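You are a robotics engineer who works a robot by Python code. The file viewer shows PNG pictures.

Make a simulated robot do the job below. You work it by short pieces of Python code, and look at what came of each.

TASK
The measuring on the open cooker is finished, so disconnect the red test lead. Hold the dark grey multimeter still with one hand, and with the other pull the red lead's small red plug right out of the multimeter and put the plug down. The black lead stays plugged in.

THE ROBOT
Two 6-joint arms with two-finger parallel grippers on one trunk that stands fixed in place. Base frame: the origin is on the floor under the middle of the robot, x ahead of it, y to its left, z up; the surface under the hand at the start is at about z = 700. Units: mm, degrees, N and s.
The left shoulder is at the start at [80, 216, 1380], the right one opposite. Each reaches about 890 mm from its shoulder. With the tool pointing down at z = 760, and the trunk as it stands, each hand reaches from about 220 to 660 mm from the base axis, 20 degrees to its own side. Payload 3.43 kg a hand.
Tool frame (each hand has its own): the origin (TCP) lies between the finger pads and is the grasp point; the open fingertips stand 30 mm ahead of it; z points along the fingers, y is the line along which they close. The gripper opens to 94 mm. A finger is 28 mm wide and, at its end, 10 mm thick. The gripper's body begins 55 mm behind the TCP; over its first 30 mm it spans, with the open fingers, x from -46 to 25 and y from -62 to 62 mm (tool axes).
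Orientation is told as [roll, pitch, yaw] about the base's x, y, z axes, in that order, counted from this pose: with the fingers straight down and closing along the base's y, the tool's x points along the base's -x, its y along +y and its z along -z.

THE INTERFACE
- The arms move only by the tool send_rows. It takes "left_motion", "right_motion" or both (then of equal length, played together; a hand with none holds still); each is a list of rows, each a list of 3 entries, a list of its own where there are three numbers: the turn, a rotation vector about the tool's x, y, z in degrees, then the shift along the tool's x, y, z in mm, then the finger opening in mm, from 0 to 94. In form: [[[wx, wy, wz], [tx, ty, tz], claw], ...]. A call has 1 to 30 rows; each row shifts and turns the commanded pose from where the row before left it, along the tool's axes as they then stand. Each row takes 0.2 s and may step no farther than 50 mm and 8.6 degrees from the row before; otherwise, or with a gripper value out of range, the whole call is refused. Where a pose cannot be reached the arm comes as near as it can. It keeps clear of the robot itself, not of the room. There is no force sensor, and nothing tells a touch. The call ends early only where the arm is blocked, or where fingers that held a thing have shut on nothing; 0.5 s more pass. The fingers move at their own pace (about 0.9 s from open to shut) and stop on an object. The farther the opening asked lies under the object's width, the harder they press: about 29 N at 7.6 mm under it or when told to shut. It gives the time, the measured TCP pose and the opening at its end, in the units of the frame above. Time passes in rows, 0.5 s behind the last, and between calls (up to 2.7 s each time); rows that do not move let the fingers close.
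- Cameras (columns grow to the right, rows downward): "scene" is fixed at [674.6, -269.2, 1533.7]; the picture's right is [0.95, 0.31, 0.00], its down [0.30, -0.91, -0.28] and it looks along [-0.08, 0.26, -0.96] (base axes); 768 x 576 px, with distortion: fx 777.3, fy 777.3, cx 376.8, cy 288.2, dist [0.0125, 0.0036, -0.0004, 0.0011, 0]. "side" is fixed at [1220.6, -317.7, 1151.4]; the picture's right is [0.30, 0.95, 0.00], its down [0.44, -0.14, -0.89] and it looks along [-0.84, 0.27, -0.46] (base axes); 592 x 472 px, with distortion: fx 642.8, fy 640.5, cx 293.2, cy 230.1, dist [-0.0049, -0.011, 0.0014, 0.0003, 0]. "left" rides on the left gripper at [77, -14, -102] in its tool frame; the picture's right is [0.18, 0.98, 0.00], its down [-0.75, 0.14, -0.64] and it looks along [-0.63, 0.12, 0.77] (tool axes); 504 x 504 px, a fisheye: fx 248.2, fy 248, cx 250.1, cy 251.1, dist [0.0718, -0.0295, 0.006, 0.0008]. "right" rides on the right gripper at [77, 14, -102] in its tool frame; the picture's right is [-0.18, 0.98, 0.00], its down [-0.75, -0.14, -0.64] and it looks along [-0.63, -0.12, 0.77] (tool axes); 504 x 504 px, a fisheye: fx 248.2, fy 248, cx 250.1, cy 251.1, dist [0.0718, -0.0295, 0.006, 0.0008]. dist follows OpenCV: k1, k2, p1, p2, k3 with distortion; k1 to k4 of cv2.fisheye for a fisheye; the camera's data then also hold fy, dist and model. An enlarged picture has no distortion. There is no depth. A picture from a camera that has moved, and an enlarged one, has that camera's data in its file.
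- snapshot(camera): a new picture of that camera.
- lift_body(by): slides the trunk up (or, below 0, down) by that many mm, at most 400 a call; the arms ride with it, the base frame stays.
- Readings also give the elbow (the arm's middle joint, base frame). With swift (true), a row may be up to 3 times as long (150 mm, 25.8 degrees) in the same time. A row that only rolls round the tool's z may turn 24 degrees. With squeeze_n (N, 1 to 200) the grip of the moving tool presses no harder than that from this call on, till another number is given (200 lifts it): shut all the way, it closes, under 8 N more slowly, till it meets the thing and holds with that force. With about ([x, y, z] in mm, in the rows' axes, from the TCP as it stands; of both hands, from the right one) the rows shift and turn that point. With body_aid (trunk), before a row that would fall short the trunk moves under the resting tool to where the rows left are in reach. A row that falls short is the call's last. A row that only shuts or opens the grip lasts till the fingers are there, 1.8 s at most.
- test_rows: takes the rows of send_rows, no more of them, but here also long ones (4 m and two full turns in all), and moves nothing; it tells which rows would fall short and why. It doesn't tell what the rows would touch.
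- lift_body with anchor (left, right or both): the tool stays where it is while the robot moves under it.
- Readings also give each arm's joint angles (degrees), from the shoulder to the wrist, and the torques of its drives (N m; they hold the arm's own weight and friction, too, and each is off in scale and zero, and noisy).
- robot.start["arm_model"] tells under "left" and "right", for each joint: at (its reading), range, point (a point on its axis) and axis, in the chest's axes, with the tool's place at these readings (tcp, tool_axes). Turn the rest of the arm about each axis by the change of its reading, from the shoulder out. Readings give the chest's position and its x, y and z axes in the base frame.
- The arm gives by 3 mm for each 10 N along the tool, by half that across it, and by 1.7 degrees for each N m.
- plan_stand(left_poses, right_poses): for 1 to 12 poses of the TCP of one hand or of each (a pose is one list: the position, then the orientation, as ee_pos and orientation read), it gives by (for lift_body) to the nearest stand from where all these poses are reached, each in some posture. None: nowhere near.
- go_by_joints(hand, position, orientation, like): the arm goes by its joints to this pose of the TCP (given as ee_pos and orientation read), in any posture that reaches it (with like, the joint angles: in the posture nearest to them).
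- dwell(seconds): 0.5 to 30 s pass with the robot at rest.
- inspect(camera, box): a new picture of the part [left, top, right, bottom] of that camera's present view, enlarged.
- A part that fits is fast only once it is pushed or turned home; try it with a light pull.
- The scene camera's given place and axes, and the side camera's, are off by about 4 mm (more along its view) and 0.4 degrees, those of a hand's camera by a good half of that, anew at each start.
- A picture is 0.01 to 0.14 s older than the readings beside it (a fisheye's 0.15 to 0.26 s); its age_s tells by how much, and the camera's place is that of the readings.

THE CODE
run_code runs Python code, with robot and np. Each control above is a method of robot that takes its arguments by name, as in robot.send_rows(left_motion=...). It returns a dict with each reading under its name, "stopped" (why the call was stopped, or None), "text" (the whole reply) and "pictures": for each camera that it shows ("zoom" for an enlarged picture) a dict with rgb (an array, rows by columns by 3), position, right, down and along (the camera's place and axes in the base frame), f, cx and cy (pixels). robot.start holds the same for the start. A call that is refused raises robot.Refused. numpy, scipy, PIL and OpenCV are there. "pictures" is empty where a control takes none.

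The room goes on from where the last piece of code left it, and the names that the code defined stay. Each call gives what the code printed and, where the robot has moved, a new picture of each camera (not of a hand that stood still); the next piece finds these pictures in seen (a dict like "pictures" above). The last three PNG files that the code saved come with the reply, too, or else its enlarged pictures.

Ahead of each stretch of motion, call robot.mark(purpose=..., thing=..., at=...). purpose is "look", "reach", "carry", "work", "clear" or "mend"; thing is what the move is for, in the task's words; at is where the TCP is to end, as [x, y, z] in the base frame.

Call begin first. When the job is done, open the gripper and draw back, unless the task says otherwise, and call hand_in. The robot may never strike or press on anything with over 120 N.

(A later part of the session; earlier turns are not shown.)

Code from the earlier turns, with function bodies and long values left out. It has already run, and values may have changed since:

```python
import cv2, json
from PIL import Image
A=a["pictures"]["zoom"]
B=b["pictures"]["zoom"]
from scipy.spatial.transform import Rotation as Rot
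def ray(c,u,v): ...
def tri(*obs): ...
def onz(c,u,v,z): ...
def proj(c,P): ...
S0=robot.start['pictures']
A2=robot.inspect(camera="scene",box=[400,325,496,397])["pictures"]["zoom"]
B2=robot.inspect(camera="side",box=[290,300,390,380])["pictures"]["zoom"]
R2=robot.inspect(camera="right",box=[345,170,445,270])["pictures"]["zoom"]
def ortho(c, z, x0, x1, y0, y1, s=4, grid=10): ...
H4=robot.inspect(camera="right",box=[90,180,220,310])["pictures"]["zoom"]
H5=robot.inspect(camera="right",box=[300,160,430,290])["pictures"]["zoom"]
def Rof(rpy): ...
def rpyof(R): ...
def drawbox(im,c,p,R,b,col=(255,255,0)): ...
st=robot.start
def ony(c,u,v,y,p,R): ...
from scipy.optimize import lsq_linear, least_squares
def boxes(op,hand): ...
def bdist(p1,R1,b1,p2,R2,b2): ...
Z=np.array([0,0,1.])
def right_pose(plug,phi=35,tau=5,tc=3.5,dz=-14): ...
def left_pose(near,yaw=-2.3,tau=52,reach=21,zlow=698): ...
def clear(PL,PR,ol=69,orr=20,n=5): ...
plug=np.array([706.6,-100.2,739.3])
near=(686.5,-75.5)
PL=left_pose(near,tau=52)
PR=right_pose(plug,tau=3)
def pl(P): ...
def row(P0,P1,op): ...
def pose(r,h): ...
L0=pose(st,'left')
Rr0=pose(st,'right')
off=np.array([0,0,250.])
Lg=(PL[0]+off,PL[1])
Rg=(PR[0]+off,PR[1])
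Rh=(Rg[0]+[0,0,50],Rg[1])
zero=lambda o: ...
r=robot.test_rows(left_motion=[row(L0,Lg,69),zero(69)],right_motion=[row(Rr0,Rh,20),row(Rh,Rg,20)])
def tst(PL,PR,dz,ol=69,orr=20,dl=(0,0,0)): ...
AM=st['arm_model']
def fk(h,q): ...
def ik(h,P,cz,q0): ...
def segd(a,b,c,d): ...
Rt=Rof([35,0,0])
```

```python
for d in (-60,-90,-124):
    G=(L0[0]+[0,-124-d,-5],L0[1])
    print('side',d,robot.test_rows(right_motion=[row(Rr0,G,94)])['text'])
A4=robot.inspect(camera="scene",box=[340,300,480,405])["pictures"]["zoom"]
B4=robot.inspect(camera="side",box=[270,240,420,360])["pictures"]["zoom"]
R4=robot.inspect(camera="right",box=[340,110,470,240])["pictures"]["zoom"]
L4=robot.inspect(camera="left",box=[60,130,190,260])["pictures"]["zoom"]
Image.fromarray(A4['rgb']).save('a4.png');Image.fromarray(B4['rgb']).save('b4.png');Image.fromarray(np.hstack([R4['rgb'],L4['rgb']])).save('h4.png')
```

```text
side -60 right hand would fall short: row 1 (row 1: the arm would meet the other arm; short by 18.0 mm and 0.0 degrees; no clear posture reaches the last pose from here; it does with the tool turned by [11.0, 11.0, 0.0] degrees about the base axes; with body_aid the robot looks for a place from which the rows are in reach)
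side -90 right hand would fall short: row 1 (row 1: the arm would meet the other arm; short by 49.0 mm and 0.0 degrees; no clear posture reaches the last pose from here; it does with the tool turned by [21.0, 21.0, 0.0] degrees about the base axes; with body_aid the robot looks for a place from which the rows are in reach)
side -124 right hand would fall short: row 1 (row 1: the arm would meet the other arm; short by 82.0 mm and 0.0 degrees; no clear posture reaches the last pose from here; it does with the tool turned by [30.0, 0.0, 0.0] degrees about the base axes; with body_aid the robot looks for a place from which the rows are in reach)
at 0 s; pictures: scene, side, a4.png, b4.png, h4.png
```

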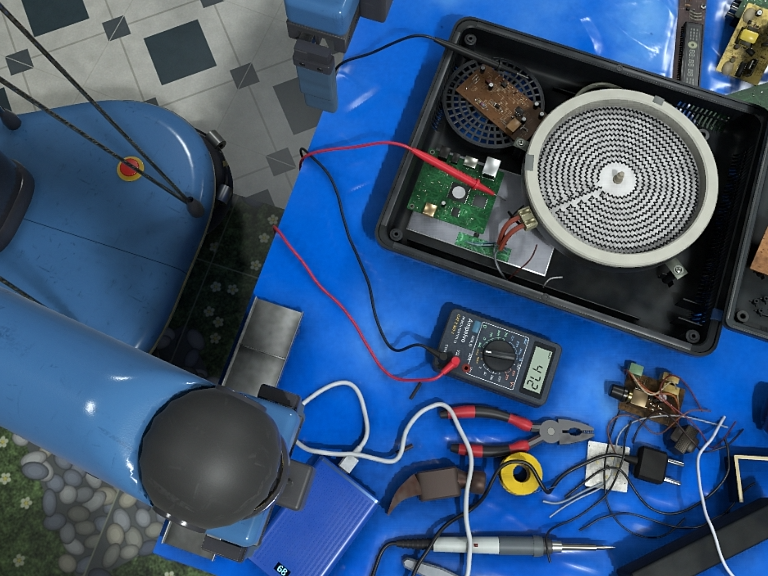

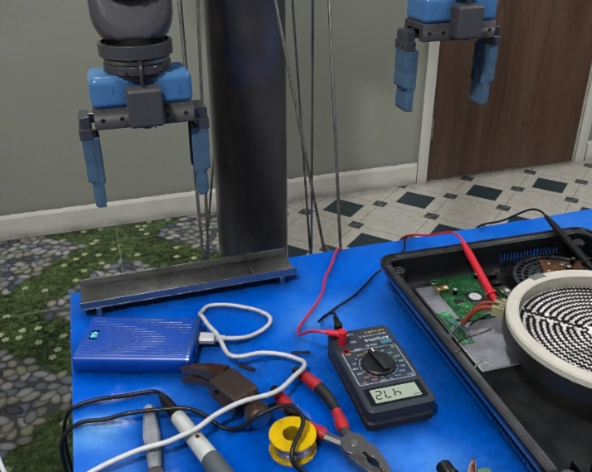

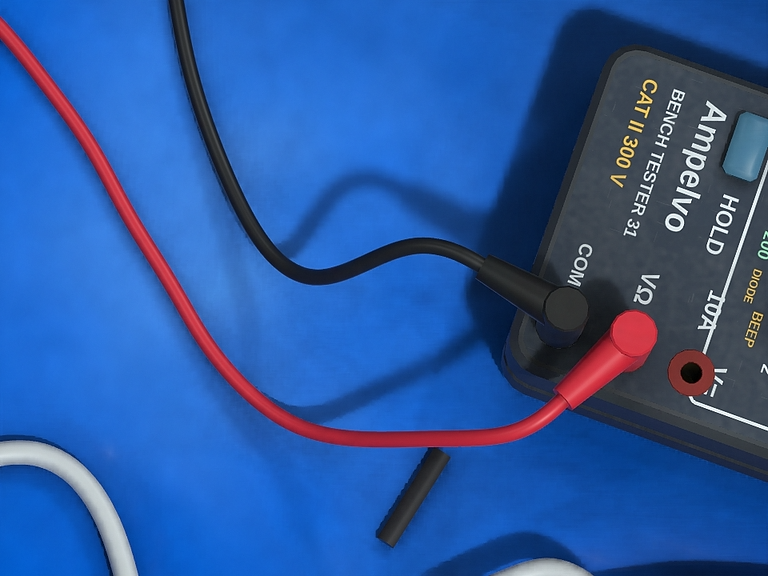

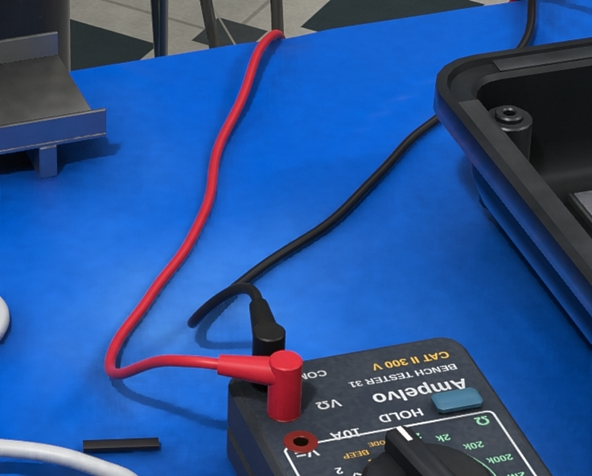

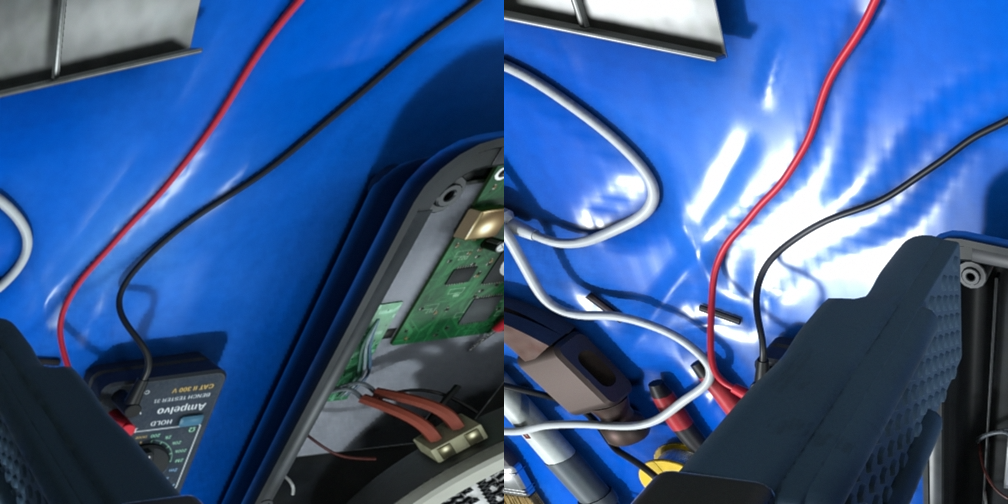

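```python
def sh(c,d): 
    c=dict(c);c['position']=np.array(c['position'])+d;return c
a4=sh(A4,[0.4,1.25,0.3]);b4=sh(B4,[-0.4,-1.25,-0.3])
def dens(P,n=30):
    P=np.array(P,float);return np.vstack([np.linspace(P[i],P[i+1],n,endpoint=False) for i in range(len(P)-1)])
rb=dens([(218,363),(195,361),(165,359),(145,364),(125,373),(113,373)])
redw=[]
for pa in [(566,400),(548,415),(525,430),(495,437),(460,439),(425,439),(390,438)]:
    best=min((tri((a4,*pa),(b4,*pb)) for pb in rb),key=lambda t:t[1][0]);print(pa,best);redw.append(best[0])
for pa in [(330,435),(280,415),(230,375),(170,285),(100,160),(10,40)]:
    print(pa,onz(a4,*pa,697))
a=sh(A,[0.4,1.25,0.3]);b=sh(B,[-0.4,-1.25,-0.3])
print('-y top edge',[onz(a,*q,720) for q in [(220,359),(400,427),(580,492)]])
print('+y top edge',[onz(a,*q,719.5) for q in [(250,81),(460,152),(672,226)]])
print('near edge',[onz(a,*q,719.5) for q in [(214,97),(180,195),(160,250)]])
print('side bottom edge', [ (lambda o,d:(o+d*((y-o[1])/d[1])).round(1))(*ray(b,*q)) for q,y in [((155,205),-110.5),((280,450),-115)]])
```

```text
(566, 400) (array([ 698.2, -116.1,  735.9]), [0.2, 0.2])
(548, 415) (array([ 695.8, -119.7,  735.4]), [0.0, 0.0])
(525, 430) (array([ 692.5, -123.5,  734.3]), [0.0, 0.0])
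(495, 437) (array([ 687.6, -126.1,  731.7]), [0.0, 0.0])
(460, 439) (array([ 681.4, -127.7,  727.3]), [0.0, 0.0])
(425, 439) (array([ 675.1, -128.9,  722.1]), [0.0, 0.0])
(390, 438) (array([ 668.6, -129.7,  716.1]), [0.0, 0.0])
(330, 435) [ 657.  -129.6  697. ]
(280, 415) [ 646.4 -128.8  697. ]
(230, 375) [ 634.5 -124.2  697. ]
(170, 285) [ 617.6 -110.6  697. ]
(100, 160) [596.3 -90.6 697. ]
(10, 40) [571.1 -72.5 697. ]
-y top edge [array([ 707.3, -111.5,  720. ]), array([ 754.2, -114.1,  720. ]), array([ 800.4, -115.9,  720. ])]
+y top edge [array([694.5, -40.9, 719.5]), array([750. , -42.4, 719.5]), array([805.5, -44.4, 719.5])]
near edge [array([687. , -47.7, 719.5]), array([686.1, -74.6, 719.5]), array([685.3, -89.6, 719.5])]
side bottom edge [array([ 694.8, -110.5,  699.9]), array([ 807.2, -115. ,  700.1])]
at 0 s; pictures: none, as the robot has not moved
```

```python
A5=robot.inspect(camera="scene",box=[215,270,345,368])["pictures"]["zoom"]
B5=robot.inspect(camera="side",box=[225,225,325,305])["pictures"]["zoom"]
Image.fromarray(A5['rgb']).save('a4.png');Image.fromarray(B5['rgb']).save('b4.png')
Image.fromarray(ortho(S0['scene'],697,460,820,-260,60,s=3)).save('o1.png')
```

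```text
at 0 s; pictures: a4.png, b4.png, o1.png
```

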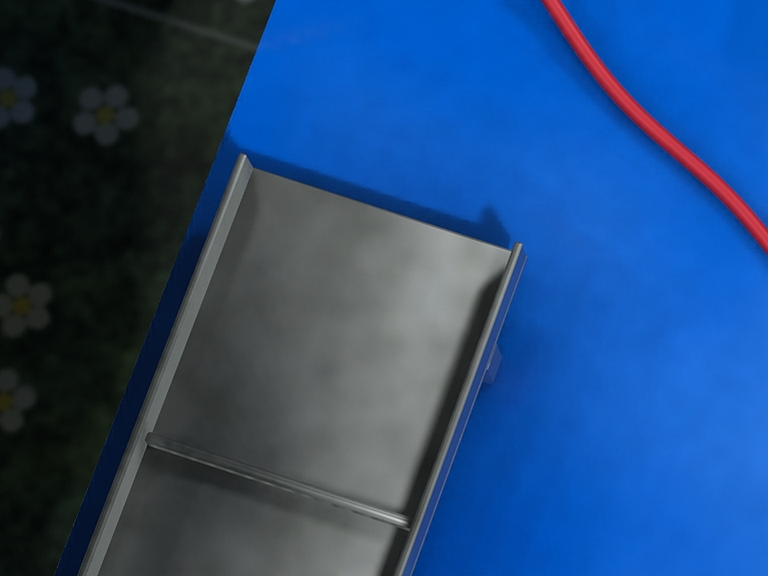

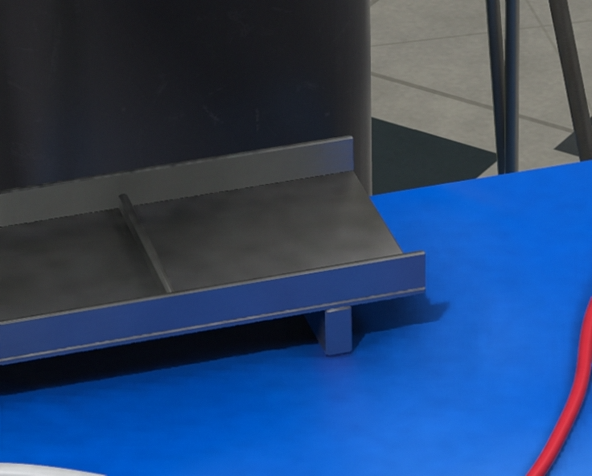

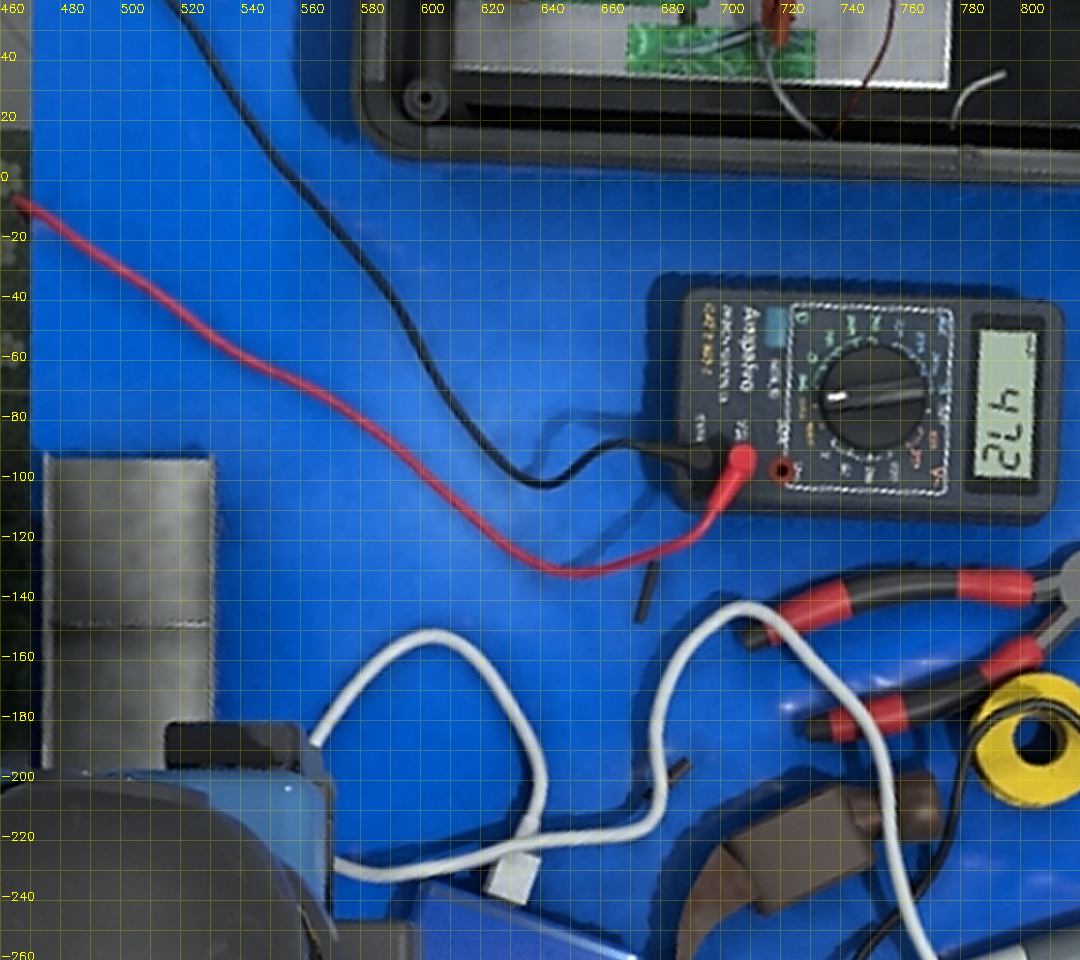

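```python
print('tray',tri((A5,518,244),(B5,424,254)),tri((A5,243,155),(B5,352,137)))
tray=((475,534),(-400,-96),(695,720))
I3=np.eye(3);O=np.zeros(3)
for tl in (44,46,48):
  for tr in (0,-3,-6):
    PL=left_pose(near,tau=tl,zlow=699);PR=right_pose(plug,tau=tr,tc=4.5,dz=-12)
    s=''
    for dz in (240,260):
        ql,el,pl_=ik('left',PL,1381-dz,st['left_joint angles']);qr,er,pr_=ik('right',PR,1381-dz,st['right_joint angles'])
        s+=' | %d flex %.0f err %.1f wristgap %.0f'%(dz,qr[3],er,segd(pl_[5],pl_[6],pr_[3],pr_[5]))
    print(tl,tr,'cam-tray %.1f'%bdist(*PL,boxes(70,'left')['cam'],O,I3,tray),[(float(a),b,c) for a,b,c in clear(PL,PR,70,16,4)],s)
```

```text
tray (array([534.9, -95.3, 718.6]), [1.0, 1.0]) (array([481. , -95.2, 719.5]), [0.9, 0.9])
44 0 cam-tray 11.8 [(2.6, 'box', 'rail'), (7.4, 'tip-1', 'tip-1'), (8.9, 'flange', 'cam'), (14.7, 'box', 'cam')]  | 240 flex 35 err 0.0 wristgap 111 | 260 flex 39 err 0.0 wristgap 102
44 -3 cam-tray 11.8 [(5.5, 'box', 'rail'), (7.4, 'tip-1', 'tip-1'), (10.9, 'flange', 'cam'), (14.8, 'tip-1', 'tip+1')]  | 240 flex 22 err 0.0 wristgap 127 | 260 flex 29 err 0.0 wristgap 112
44 -6 cam-tray 11.8 [(7.4, 'tip-1', 'tip-1'), (8.2, 'box', 'rail'), (13.5, 'flange', 'cam'), (14.8, 'tip-1', 'tip+1')]  | 240 flex 12 err 5.7 wristgap 139 | 260 flex 12 err 2.5 wristgap 135
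46 0 cam-tray 8.0 [(5.5, 'box', 'rail'), (7.1, 'tip-1', 'tip-1'), (12.3, 'flange', 'cam'), (14.8, 'tip-1', 'tip+1')]  | 240 flex 35 err 0.0 wristgap 116 | 260 flex 39 err 0.0 wristgap 107
46 -3 cam-tray 8.0 [(7.1, 'tip-1', 'tip-1'), (8.2, 'box', 'rail'), (14.5, 'flange', 'cam'), (14.8, 'tip-1', 'tip+1')]  | 240 flex 22 err 0.0 wristgap 133 | 260 flex 29 err 0.0 wristgap 118
46 -6 cam-tray 8.0 [(7.1, 'tip-1', 'tip-1'), (11.0, 'box', 'rail'), (14.8, 'tip-1', 'tip+1'), (17.8, 'flange', 'cam')]  | 240 flex 12 err 5.7 wristgap 146 | 260 flex 12 err 2.5 wristgap 141
48 0 cam-tray 4.1 [(6.8, 'tip-1', 'tip-1'), (8.3, 'box', 'rail'), (14.8, 'tip-1', 'tip+1'), (15.7, 'flange', 'cam')]  | 240 flex 35 err 0.0 wristgap 122 | 260 flex 39 err 0.0 wristgap 112
48 -3 cam-tray 4.1 [(6.8, 'tip-1', 'tip-1'), (11.0, 'box', 'rail'), (14.8, 'tip-1', 'tip+1'), (18.2, 'fin-1', 'tip+1')]  | 240 flex 22 err 0.0 wristgap 140 | 260 flex 29 err 0.0 wristgap 124
48 -6 cam-tray 4.1 [(6.8, 'tip-1', 'tip-1'), (13.9, 'box', 'rail'), (14.8, 'tip-1', 'tip+1'), (18.6, 'fin-1', 'tip+1')]  | 240 flex 12 err 5.7 wristgap 152 | 260 flex 12 err 2.5 wristgap 148
at 0 s; pictures: none, as the robot has not moved
```

```python
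from scipy.spatial.transform import Slerp
PL=left_pose(near,tau=48,zlow=699);PR=right_pose(plug,tau=-2,tc=4.5,dz=-12)
Lpre=(PL[0]-70*PL[1][:,2],PL[1])
Rw=(np.array([655,-225,812.]),PR[1])
for dz in (0,120,255):
    ql,el,pl_=ik('left',Lpre,1381-dz,st['left_joint angles']);qr,er,pr_=ik('right',Rw,1381-dz,st['right_joint angles'])
    print(dz,ql.round(),round(el,1),qr.round(),round(er,1),segd(pl_[5],pl_[6],pr_[3],pr_[5]).round())
print(Lpre[0],clear(Lpre,Rw,78,20,3))
def ease(n,ramp=0.3):
    t=(np.arange(n)+.5)/n; v=np.minimum(1,np.minimum(t,1-t)/ramp); v=np.sin(v*np.pi/2)
    return np.cumsum(v)/v.sum()
def path(P0,P1,n,via=None):
    s=ease(n);sl=Slerp([0,1],Rot.from_matrix([P0[1],P1[1]]))
    C=[P0[0]]+[np.array(v,float) for v in (via or [])]+[P1[0]]
    def bez(u):
        c=list(C)
        while len(c)>1: c=[(1-u)*a+u*b for a,b in zip(c,c[1:])]
        return c[0]
    return [(bez(u),sl(min(u,1)).as_matrix()) for u in s]
def rows(P0,Ps,op):
    ops=op if isinstance(op,list) else [op]*len(Ps)
    return [row(a,b,o) for a,b,o in zip([P0]+Ps[:-1],Ps,ops)]
pL=path(L0,Lpre,12,via=[[590,-60,880]]);pR=path(Rr0,Rw,12)
lm=rows(L0,pL,78);rm=rows(Rr0,pR,20)
print(max(np.linalg.norm(r[0]) for r in lm),max(np.linalg.norm(r[1]) for r in lm))
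cooker=((575,960),(-12,320),(695,775))
print([round(min(bdist(*P,b,O,I3,cooker) for b in boxes(94,'left').values())) for P in pL])
print(robot.test_rows(left_motion=lm,right_motion=rm)['text'])
```

```text
0 [-36.  30.   0.  34. -51. -32.  71.] 0.0 [  1.  52.   0.  12.  -1. -66. -35.] 1.4 242.0
120 [-36.  21.   0.  72. -30. -54.  43.] 0.0 [   1.   40.    0.   58.   -1. -100.  -36.] 0.0 181.0
255 [-36.  24.   0.  92. -25. -74.  31.] 0.0 [   0.   45.    0.   73.   -1. -115.  -36.] 20.0 153.0
[623.86818614 -72.9844465  776.31708819] [(np.float64(74.5), 'fin-1', 'fin+1'), (np.float64(75.8), 'rail', 'rail'), (np.float64(76.1), 'fin-1', 'tip+1')]
5.110277568579811 33.03354666647677
[142, 132, 118, 100, 80, 62, 44, 25, 6, 1, 0, 0]
every row is in reach
at 0 s; pictures: scene, side
```

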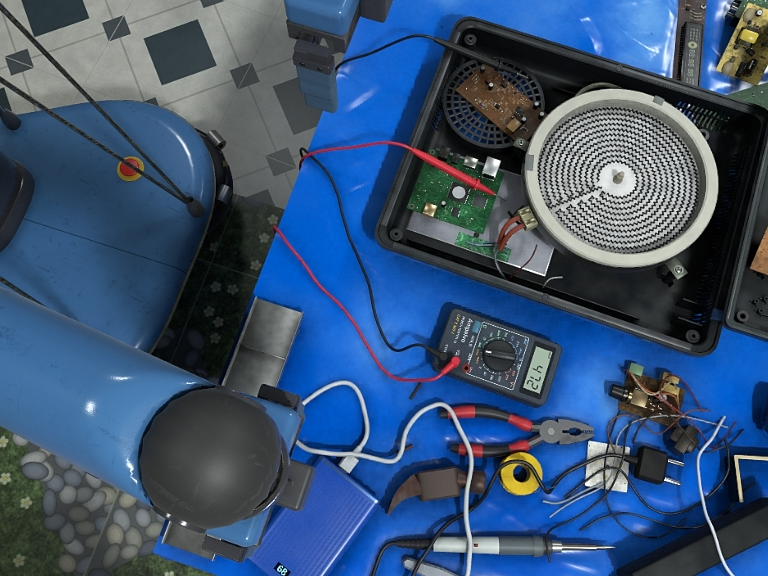

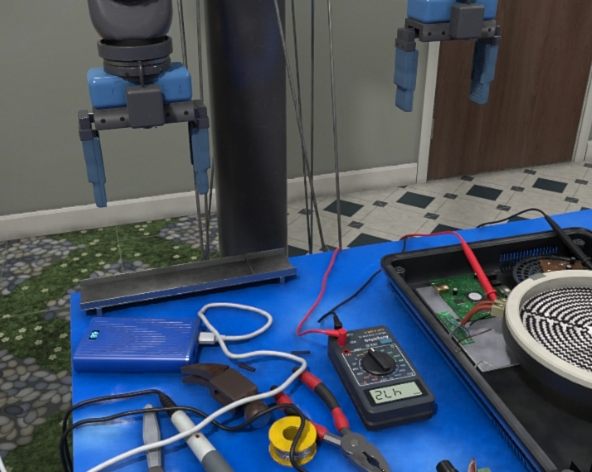

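```python
Rw=(np.array([680,-225,810.]),Rot.from_euler('y',-13,degrees=True).as_matrix()@PR[1])
ok=True
for dz in (0,120,255):
    qr,er,pr_=ik('right',Rw,1381-dz,st['right_joint angles']);print(dz,qr.round(),round(er,1));ok&=er<0.5 and qr[5]>-113
pL=path(L0,Lpre,12,via=[[590,-70,890]]);pR=path(Rr0,Rw,12)
lm=rows(L0,pL,78);rm=rows(Rr0,pR,20)
cooker=((575,700),(-7,320),(695,760))
print([round(min(bdist(*P,b,O,I3,cooker) for b in boxes(78,'left').values())) for P in pL])
t=robot.test_rows(left_motion=lm,right_motion=rm)['text'];print(t)
if ok and t.startswith('every'):
    robot.mark(purpose="reach",thing="dark grey multimeter",at=PL[0].round(1).tolist())
    r=robot.send_rows(left_motion=lm,right_motion=rm);print(r['text'])
    if not r['stopped']:
        r=robot.lift_body(by=-255+(1381.6-r['chest position'][2]),anchor='both');print(r['text'])
```

```text
0 [  1.  40.   0.  35.  -1. -64. -35.] 0.0
120 [  1.  36.   0.  65.  -1. -89. -35.] 0.0
255 [   1.   42.    0.   79.   -1. -109.  -36.] 0.0
[157, 149, 136, 118, 100, 82, 64, 44, 26, 16, 14, 12]
every row is in reach
time_s: 2.9
left_ee_pos: [623.4, -72.7, 775.1]
left_orientation: [-0.1, -48.1, -2.1]
left_opening: 78.0
left_joint angles: [-35.8, 29.8, 0.0, 34.5, -51.0, -32.0, 70.3]
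left_joint torques: [0.61, 16.05, 0.21, 6.05, -0.27, 0.29, 0.08]
left_elbow: [253.3, 92.5, 1082.7]
right_ee_pos: [677.8, -223.4, 811.1]
right_orientation: [-7.7, -8.5, 35.4]
right_opening: 20.4
right_joint angles: [0.4, 39.5, 0.0, 36.6, -1.3, -64.8, -34.7]
right_joint torques: [0.21, 17.96, 0.44, 5.71, -0.13, 0.35, 0.02]
right_elbow: [337.0, -213.2, 1123.9]
left joints allow a turn about the tool's z of: [240.0, -100.0]
right joints allow a turn about the tool's z of: [200.0, -130.0]
trunk travel left (down, up): [-712.0, 128.0]
chest position: [-0.3, -0.1, 1381.6]
chest axes: [[1.0, 0.0, 0.0], [0.0, 1.0, 0.0], [0.0, 0.0, 1.0]]
time_s: 7.2
left_ee_pos: [624.1, -73.3, 776.3]
left_orientation: [0.0, -48.1, -2.1]
left_opening: 78.0
left_joint angles: [-35.8, 23.9, 0.0, 91.7, -25.3, -74.4, 31.2]
left_joint torques: [0.39, 15.37, 0.11, 6.38, -0.41, 0.92, 0.16]
left_elbow: [230.9, 112.5, 808.9]
right_ee_pos: [680.2, -224.4, 811.1]
right_orientation: [-7.6, -8.5, 35.3]
right_opening: 20.4
right_joint angles: [0.4, 41.6, 0.0, 79.6, -1.3, -109.9, -35.7]
right_joint torques: [0.38, 17.74, 0.54, 5.33, -0.09, 0.41, -0.02]
right_elbow: [349.1, -217.5, 878.6]
trunk travel left (down, up): [-457.0, 383.0]
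chest position: [1.4, -0.2, 1126.2]
chest axes: [[1.0, 0.0, -0.0004], [0.0, 1.0, 0.0001], [0.0004, -0.0001, 1.0]]
at 7 s; pictures: scene, right, left, side
```

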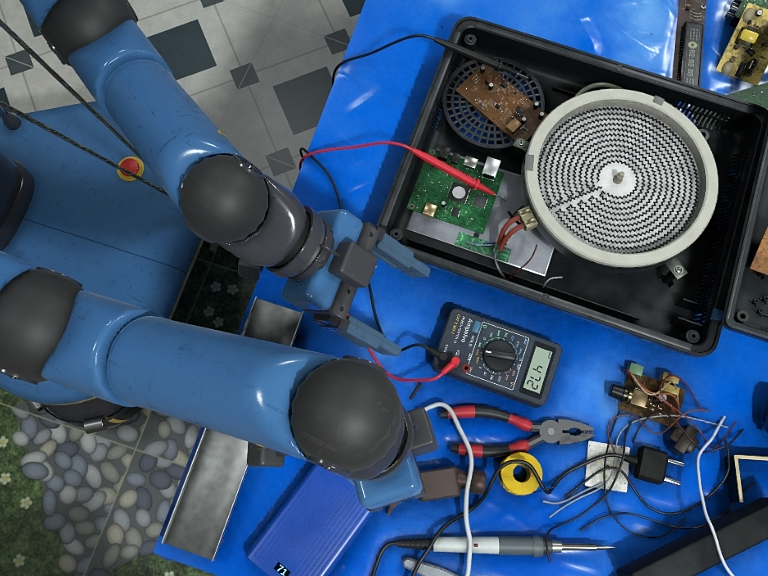

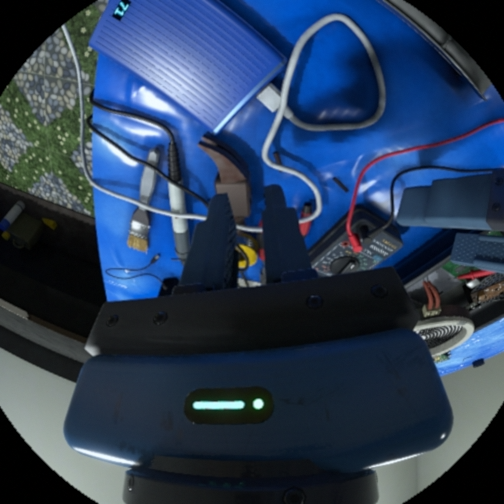

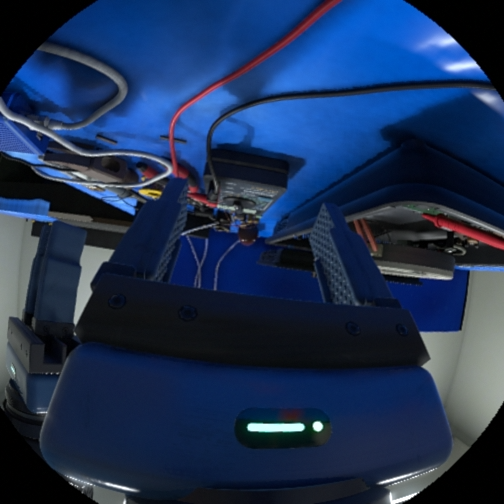

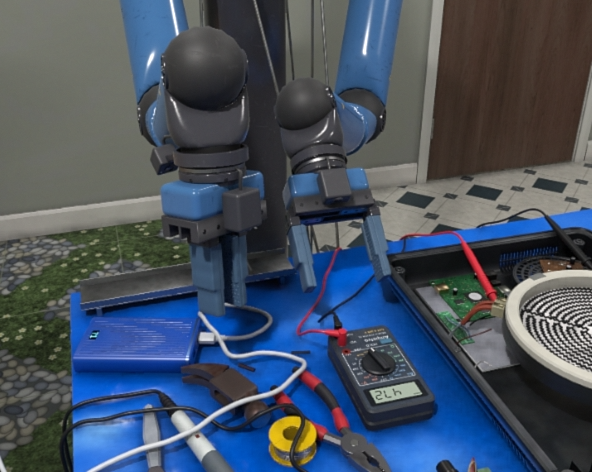

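```python
r1=r;S1=dict(seen)
Lc=pose(r,'left');Rc=pose(r,'right')
A6=robot.inspect(camera="scene",box=[330,240,510,375])["pictures"]["zoom"]
B6=robot.inspect(camera="side",box=[260,235,430,370])["pictures"]["zoom"]
L6=robot.inspect(camera="left",box=[160,100,340,280])["pictures"]["zoom"]
R6=robot.inspect(camera="right",box=[310,170,430,290])["pictures"]["zoom"]
def up(c,k=2): return cv2.resize(np.ascontiguousarray(c['rgb']),None,fx=k,fy=k,interpolation=cv2.INTER_CUBIC)
Image.fromarray(A6['rgb']).save('a4.png');Image.fromarray(B6['rgb']).save('b4.png');Image.fromarray(np.hstack([up(L6),up(R6)])).save('h4.png')
```

```text
at 7 s; pictures: a4.png, b4.png
```

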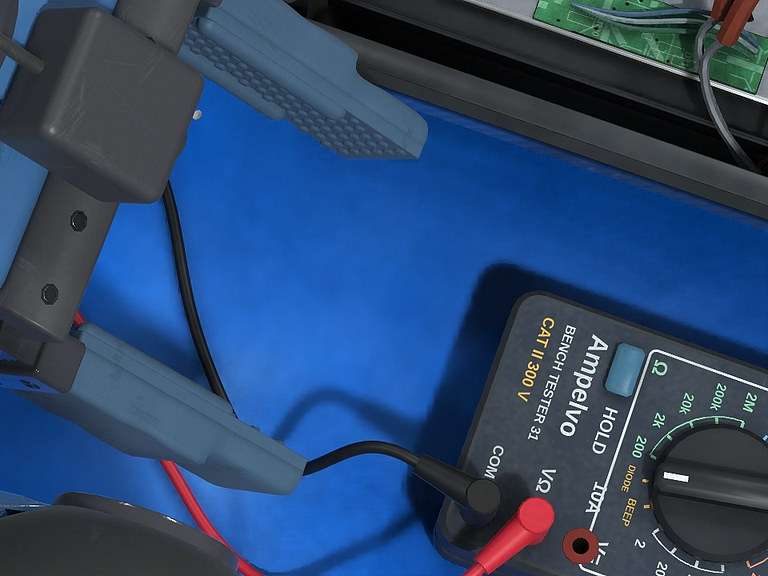

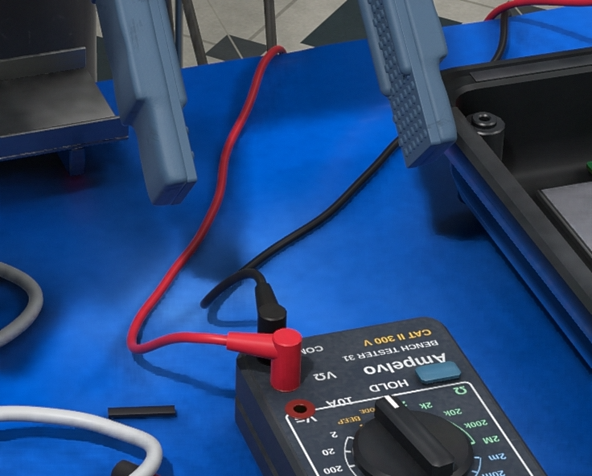

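```python
def W(P,x): return P[0]+P[1]@np.array(x,float)
for n,pa,pb,x in [('+y upper inner',(419,158),(447,147),(-13.5,39,30)),('+y lower inner',(345,157),(408,167),(13.5,39,30)),('-y upper inner',(306,461),(196,181),(-13.5,-39,30))]:
    p,e=tri((A6,*pa),(B6,*pb));w=W(Lc,x)
    print(n,p,e,w.round(1),(w-p).round(1),'| scene px err',(np.array(pa)-proj(A6,w)[0]).round(1),'side',(np.array(pb)-proj(B6,w)[0]).round(1))
Image.fromarray(up(L6)).save('l6.png');Image.fromarray(up(R6)).save('r6.png')
im=np.ascontiguousarray(A6['rgb']).copy();im2=np.ascontiguousarray(B6['rgb']).copy()
for k,b in boxes(78,'left').items():
    if k[:3] in('tip','fin','box'): drawbox(im,A6,*Lc,b);drawbox(im2,B6,*Lc,b)
Image.fromarray(np.hstack([im,np.pad(im2,((0,100),(0,0),(0,0)))])).save('m1.png')
```

```text
+y upper inner [654.8 -26.8 761.9] [4.0, 4.0] [656.9 -35.5 766.3] [ 2.1 -8.7  4.4] | scene px err [ -8.3 -16.3] side [32.5  1. ]
+y lower inner [636.  -28.8 743.9] [1.8, 1.8] [638.8 -34.8 746.2] [ 2.8 -6.   2.3] | scene px err [ -8.1 -16.5] side [17.7 -2.6]
-y upper inner [ 650.2 -109.8  762.9] [1.2, 1.2] [ 654.  -113.4  766.3] [ 3.8 -3.6  3.4] | scene px err [-13.9 -11.9] side [10.   0.3]
at 7 s; pictures: l6.png, r6.png, m1.png
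```

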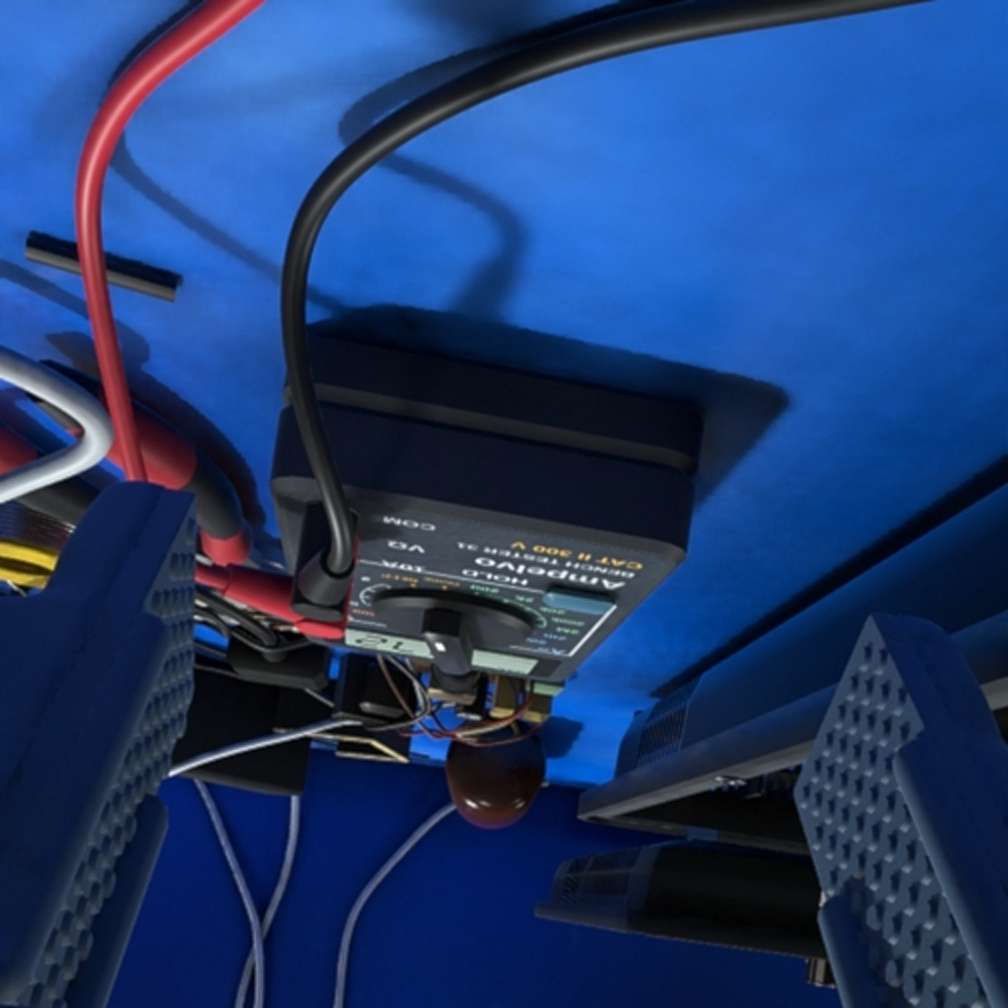

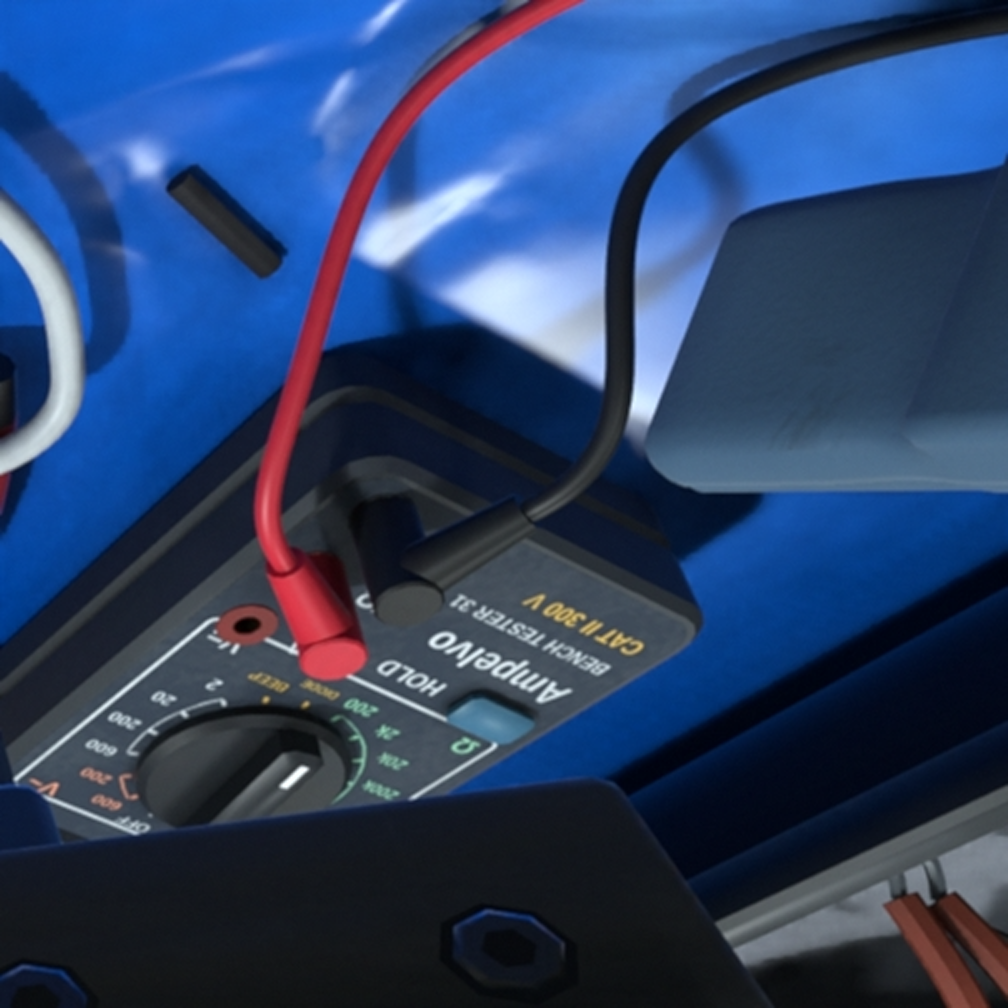

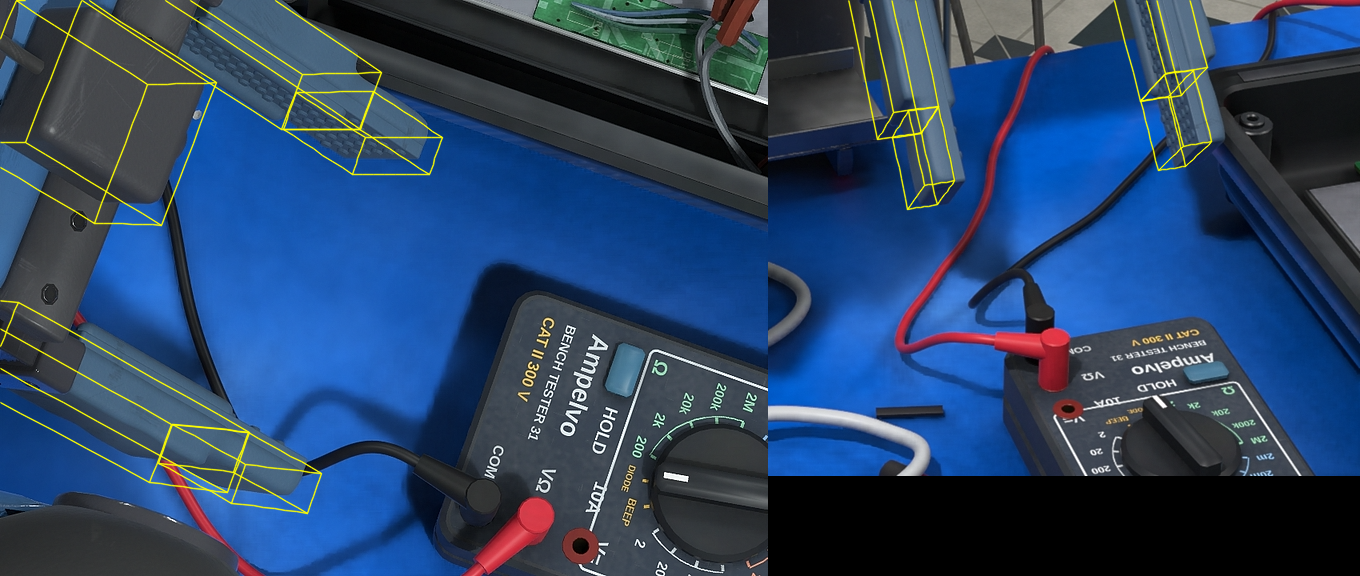

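```python
h2=lambda u,v:((u-.5)/2,(v-.5)/2)
POSES={'R0':Rr0,'L1':Lc,'R1':Rc}
# view: (picture, camera name, pose key)
V={'A':(A,'scene',None),'A2':(A2,'scene',None),'A4':(A4,'scene',None),'A6':(A6,'scene',None),'B':(B,'side',None),'B2':(B2,'side',None),'B6':(B6,'side',None),
   'R2':(R2,'right','R0'),'H4':(H4,'right','R0'),'H5':(H5,'right','R0'),'R6':(R6,'right','R1'),'L6':(L6,'left','L1')}
OBS={'red':{'A2':(445,285),'B2':(311,183),'R6':h2(333,657)},
'black':{'A2':(346,249),'B2':(286,141),'R2':(194,261),'R6':h2(410,602)},
'10A':{'A2':(528,343),'B2':(332,305),'R6':h2(247,625)},
'mark':{'A2':(707,214),'B2':(488,294),'R6':h2(294,777),'L6':h2(441,648)},
'hold':{'A':(328,154),'B':(350,153),'R2':(286,277),'R6':h2(492,722),'L6':h2(578,604)},
'stub1':{'A4':(438,452),'B2':(121,310),'R6':h2(272,268),'L6':h2(177,289)},
'stub2':{'A4':(385,542),'B2':(7,313),'R6':h2(181,182),'L6':h2(28,248)},
'ohm':{'A':(362,155),'B':(382,173),'R6':h2(464,746),'L6':h2(595,617)},
'rsl':{'A2':(343,382),'B2':(210,191),'R6':h2(286,570),'L6':h2(227,579)},
'bsl':{'A2':(224,190),'B2':(268,94),'R2':(209,211),'R6':h2(527,515),'L6':h2(341,562)},
'V':{'A':(224,183),'B':(284,116),'R6':h2(531,599),'L6':h2(518,545)}}
# finger corners: view, pixel, pose key, opening, sx, sy
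FO=[('L6',h2(195,493),'L1',78,1,-1),('L6',h2(870,614),'L1',78,1,1),('L6',h2(795,797),'L1',78,-1,1),
('H4',(333,119),'R0',93.9,1,-1),('H4',(385,232),'R0',93.9,-1,-1),('H5',(86,121),'R0',93.9,1,1),('H5',(84,245),'R0',93.9,-1,1),
('A6',(419,158),'L1',78,-1,1),('A6',(345,157),'L1',78,1,1),('A6',(306,461),'L1',78,-1,-1),
('B6',(408,167),'L1',78,1,1),('B6',(432,144),'L1',78,-1,1),('B6',(196,181),'L1',78,-1,-1),('B6',(181,203),'L1',78,1,-1)]
CN=['scene','side','left','right']
def unpack(x):
    cam={n:x[6*i:6*i+6] for i,n in enumerate(CN)};k=24
    ps={n:x[k+6*i:k+6*i+6] for i,n in enumerate(POSES)};k+=6*len(POSES)
    g=x[k:k+3];k+=3
    return cam,ps,g,{n:x[k+3*i:k+3*i+3] for i,n in enumerate(OBS)}
def fixpose(P,d): return P[0]+d[:3],Rot.from_rotvec(d[3:],degrees=True).as_matrix()@P[1]
def fixcam(c,d,P=None,dp=None):
    c=dict(c);M=np.stack([c['right'],c['down'],c['along']],1);p=np.array(c['position'],float)
    T=np.eye(3) if P is None else P[1]
    p=p+T@d[:3];M=Rot.from_rotvec(T@d[3:],degrees=True).as_matrix()@M
    if dp is not None:
        Q=Rot.from_rotvec(dp[3:],degrees=True).as_matrix();p=P[0]+dp[:3]+Q@(p-P[0]);M=Q@M
    c['position']=p;c['right'],c['down'],c['along']=M.T;return c
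def solveBA():
    def res(x):
        cam,ps,g,pts=unpack(x);out=[]
        cs={k:fixcam(c,cam[n],POSES.get(pk),ps.get(pk)) for k,(c,n,pk) in V.items()}
        for n,o in OBS.items():
            for v,uv in o.items(): out+=list((proj(cs[v],pts[n])[0]-uv)/1.0)
        for v,uv,pk,op,sx,sy in FO:
            out+=list((proj(cs[v],W(fixpose(POSES[pk],ps[pk]),(sx*g[0],sy*(op/2+g[1]),g[2])))[0]-uv)/1.5)
        for n in CN:
            s=1 if n in('scene','side') else .6
            out+=list(cam[n][:3]/(3.5*s))+list(cam[n][3:]/(.3*s))
        for n in ps: out+=list(ps[n][:3]/.3)+list(ps[n][3:]/.1)
        out+=list((g-[13.3,.5,29.7])/[.7,.5,.4])
        return np.array(out)
    x0=np.r_[np.zeros(24+6*len(POSES)),13.3,.5,29.7,np.concatenate([tri(*[(V[v][0],*uv) for v,uv in o.items()])[0] for o in OBS.values()])]
    s=least_squares(res,x0,loss='soft_l1');sd=unpack(np.sqrt(np.diag(np.linalg.inv(s.jac.T@s.jac))))
    cam,ps,g,pts=unpack(s.x)
    print('rms',np.sqrt(np.mean(s.fun**2)).round(2),'max',np.abs(s.fun).max().round(1),'g',g.round(2))
    for n in cam: print(n,cam[n].round(2))
    for n in ps: print(n,ps[n].round(2))
    for n in pts: print(n,pts[n].round(1),sd[3][n].round(1))
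    return cam,ps,g,pts
cam,ps,g,pts=solveBA()
def CV(k): c,n,pk=V[k];return fixcam(c,cam[n],POSES.get(pk),ps.get(pk))
zt=pts['ohm'][2]
a=CV('A')
print('+y top edge',[onz(a,*q,zt-2) for q in [(250,81),(460,152),(672,226)]])
print('-y top edge',[onz(a,*q,zt-2) for q in [(220,359),(400,427),(580,492)]])
l=CV('L6')
def onx(c,u,v,x): o,d=ray(c,u,v);return (o+d*(x-o[0])/d[0]).round(1)
print('sides from left cam',onx(l,*h2(272,480),696),onx(l,*h2(688,550),697),onx(l,*h2(703,410),697),'bottom',onx(l,*h2(520,368),689),'top',onx(l,*h2(500,512),688))
Image.fromarray(np.hstack([ortho(CV('A'),zt-2,660,760,-140,-35,s=6),ortho(CV('R6'),zt-2,660,760,-140,-35,s=6)])).save('o1.png')
```

```text
rms 1.44 max 10.7 g [13.64  1.04 29.81]
scene [ 0.5  -2.43  4.65 -0.09 -0.3   0.21]
side [-4.11  2.75 -1.64 -0.55  0.06  0.16]
left [-3.4  -0.82  3.36 -0.01  0.13 -0.04]
right [-0.38 -0.31 -1.02 -0.18 -0.21 -0.06]
R0 [ 0.   -0.05 -0.03 -0.02  0.01 -0.01]
L1 [ 0.29 -0.01 -0.17  0.01  0.03 -0.03]
R1 [-0.26  0.06  0.2   0.11  0.01  0.05]
red [ 710.3 -105.   743.1] [0.5 0.4 0.6]
black [ 696.8 -104.4  742.8] [0.5 0.3 0.6]
10A [ 723.7 -105.6  726.4] [0.5 0.4 0.6]
mark [740.6 -83.9 736.3] [0.6 0.4 0.6]
hold [721.6 -59.4 728.4] [0.6 0.5 0.6]
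stub1 [ 682.8 -131.   700.9] [0.6 0.4 0.6]
stub2 [ 677.6 -151.4  701.3] [0.5 0.4 0.6]
ohm [730.2 -55.6 726.1] [0.6 0.5 0.7]
rsl [ 701.6 -120.6  739.1] [0.5 0.4 0.6]
bsl [ 679.4 -101.2  739.7] [0.5 0.4 0.6]
V [699.3 -73.7 726.1] [0.6 0.4 0.6]
+y top edge [array([698.1, -45.9, 724.1]), array([753.6, -47.1, 724.1]), array([809.1, -48.9, 724.1])]
-y top edge [array([ 711.1, -116.3,  724.1]), array([ 758. , -118.7,  724.1]), array([ 804.3, -120.3,  724.1])]
sides from left cam [ 696.  -114.9  723.2] [697.  -45.3 722.9] [697.  -46.  698.8] bottom [689.  -77.8 700.9] top [688.  -77.8 724.8]
at 7 s; pictures: o1.png
```

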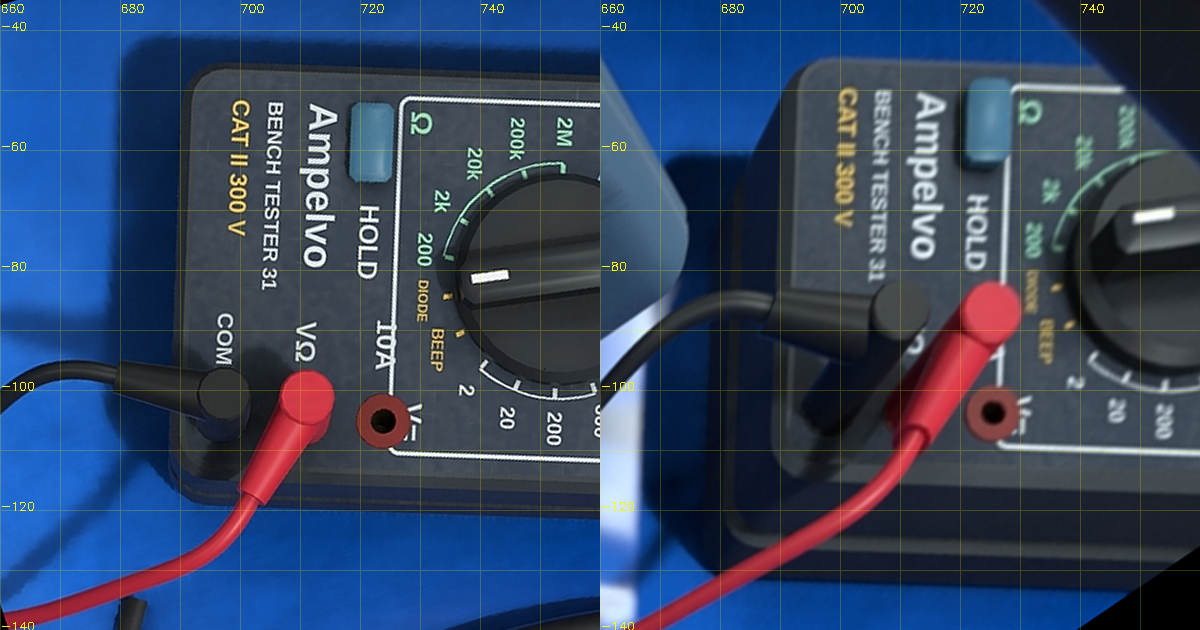

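```python
c1=robot.inspect(camera="scene",box=[225,410,345,500])["pictures"]["zoom"]
c2=robot.inspect(camera="side",box=[125,115,275,235])["pictures"]["zoom"]
c3=robot.inspect(camera="scene",box=[200,220,320,310])["pictures"]["zoom"]
out=[]
for c,n,P,h in ((c1,'scene',Rc,'right'),(c2,'side',Rc,'right'),(c3,'scene',Lc,'left')):
    im=np.clip(c['rgb'].astype(float)*1.6,0,255).astype(np.uint8).copy();cc=fixcam(c,cam[n])
    drawbox(im,cc,*P,boxes(20,h)['cam'])
    if n=='side':
        for k in('rail','box'): drawbox(im,cc,*P,boxes(20,h)[k],(255,0,255))
    u=proj(cc,W(P,(77,14 if h=='right' else -14,-102)))[0];cv2.circle(im,tuple(int(x) for x in u),4,(255,0,0),1)
    out.append(im)
for i,im in enumerate(out): Image.fromarray(im).save('m%d.png'%i)
```

```text
at 7 s; pictures: m0.png, m1.png, m2.png
```

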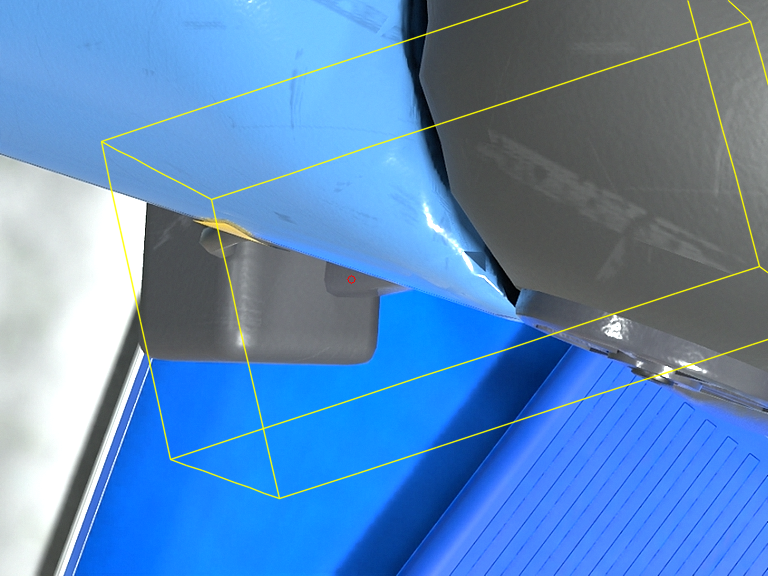

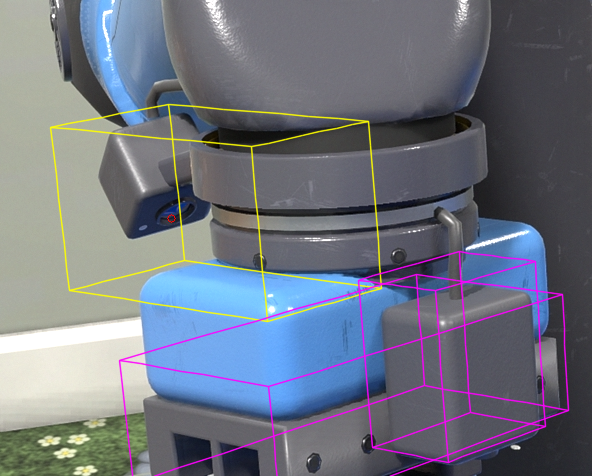

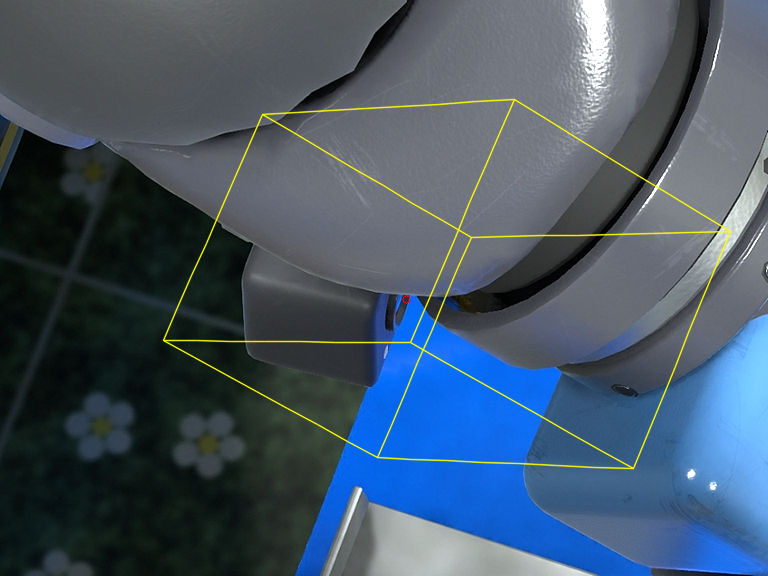

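```python
near=(689.7,-80.2);plug=pts['red'].copy()
PL=left_pose(near,yaw=-2.1,tau=48,reach=22,zlow=703)
print(PL[0].round(1))
zL=PL[1][:,2]
pL=path(Lc,PL,9,via=[PL[0]-52*zL,PL[0]-35*zL,PL[0]-18*zL])
lm=rows(Lc,pL,75)
t=robot.test_rows(left_motion=lm)['text'];print(t)
if t.startswith('every'):
    robot.mark(purpose="reach",thing="dark grey multimeter",at=PL[0].round(1).tolist())
    r=robot.send_rows(left_motion=lm);print(r['text'])
    A7=robot.inspect(camera="scene",box=[370,280,550,415])["pictures"]["zoom"]
    B7=robot.inspect(camera="side",box=[280,280,430,400])["pictures"]["zoom"]
    R7=robot.inspect(camera="right",box=[310,170,430,290])["pictures"]["zoom"]
```

```text
[680.  -79.8 733.5]
every row is in reach
time_s: 9.4
left_ee_pos: [679.1, -80.5, 732.7]
left_orientation: [-0.1, -48.1, -2.1]
left_opening: 74.6
left_joint angles: [-32.9, 30.4, 0.0, 73.1, -25.4, -62.2, 34.1]
left_joint torques: [-0.39, 18.52, 0.11, 7.17, -0.42, 0.87, 0.14]
left_elbow: [261.8, 98.2, 832.7]
right_ee_pos: [679.3, -223.8, 810.7]
right_orientation: [-7.6, -8.5, 35.3]
right_opening: 20.4
right_joint angles: [0.4, 41.5, 0.0, 79.6, -1.3, -109.8, -35.6]
right_joint torques: [0.42, 18.68, 0.55, 5.61, -0.08, 0.34, -0.02]
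right_elbow: [349.1, -217.5, 878.6]
left joints allow a turn about the tool's z of: [200.0, -130.0]
trunk travel left (down, up): [-457.0, 383.0]
chest position: [1.1, -0.1, 1126.2]
chest axes: [[1.0, 0.0, -0.0002], [0.0, 1.0, 0.0], [0.0002, 0.0, 1.0]]
at 9 s; pictures: scene, left, side, 070_zoom.png, 071_zoom.png, 072_zoom.png
```

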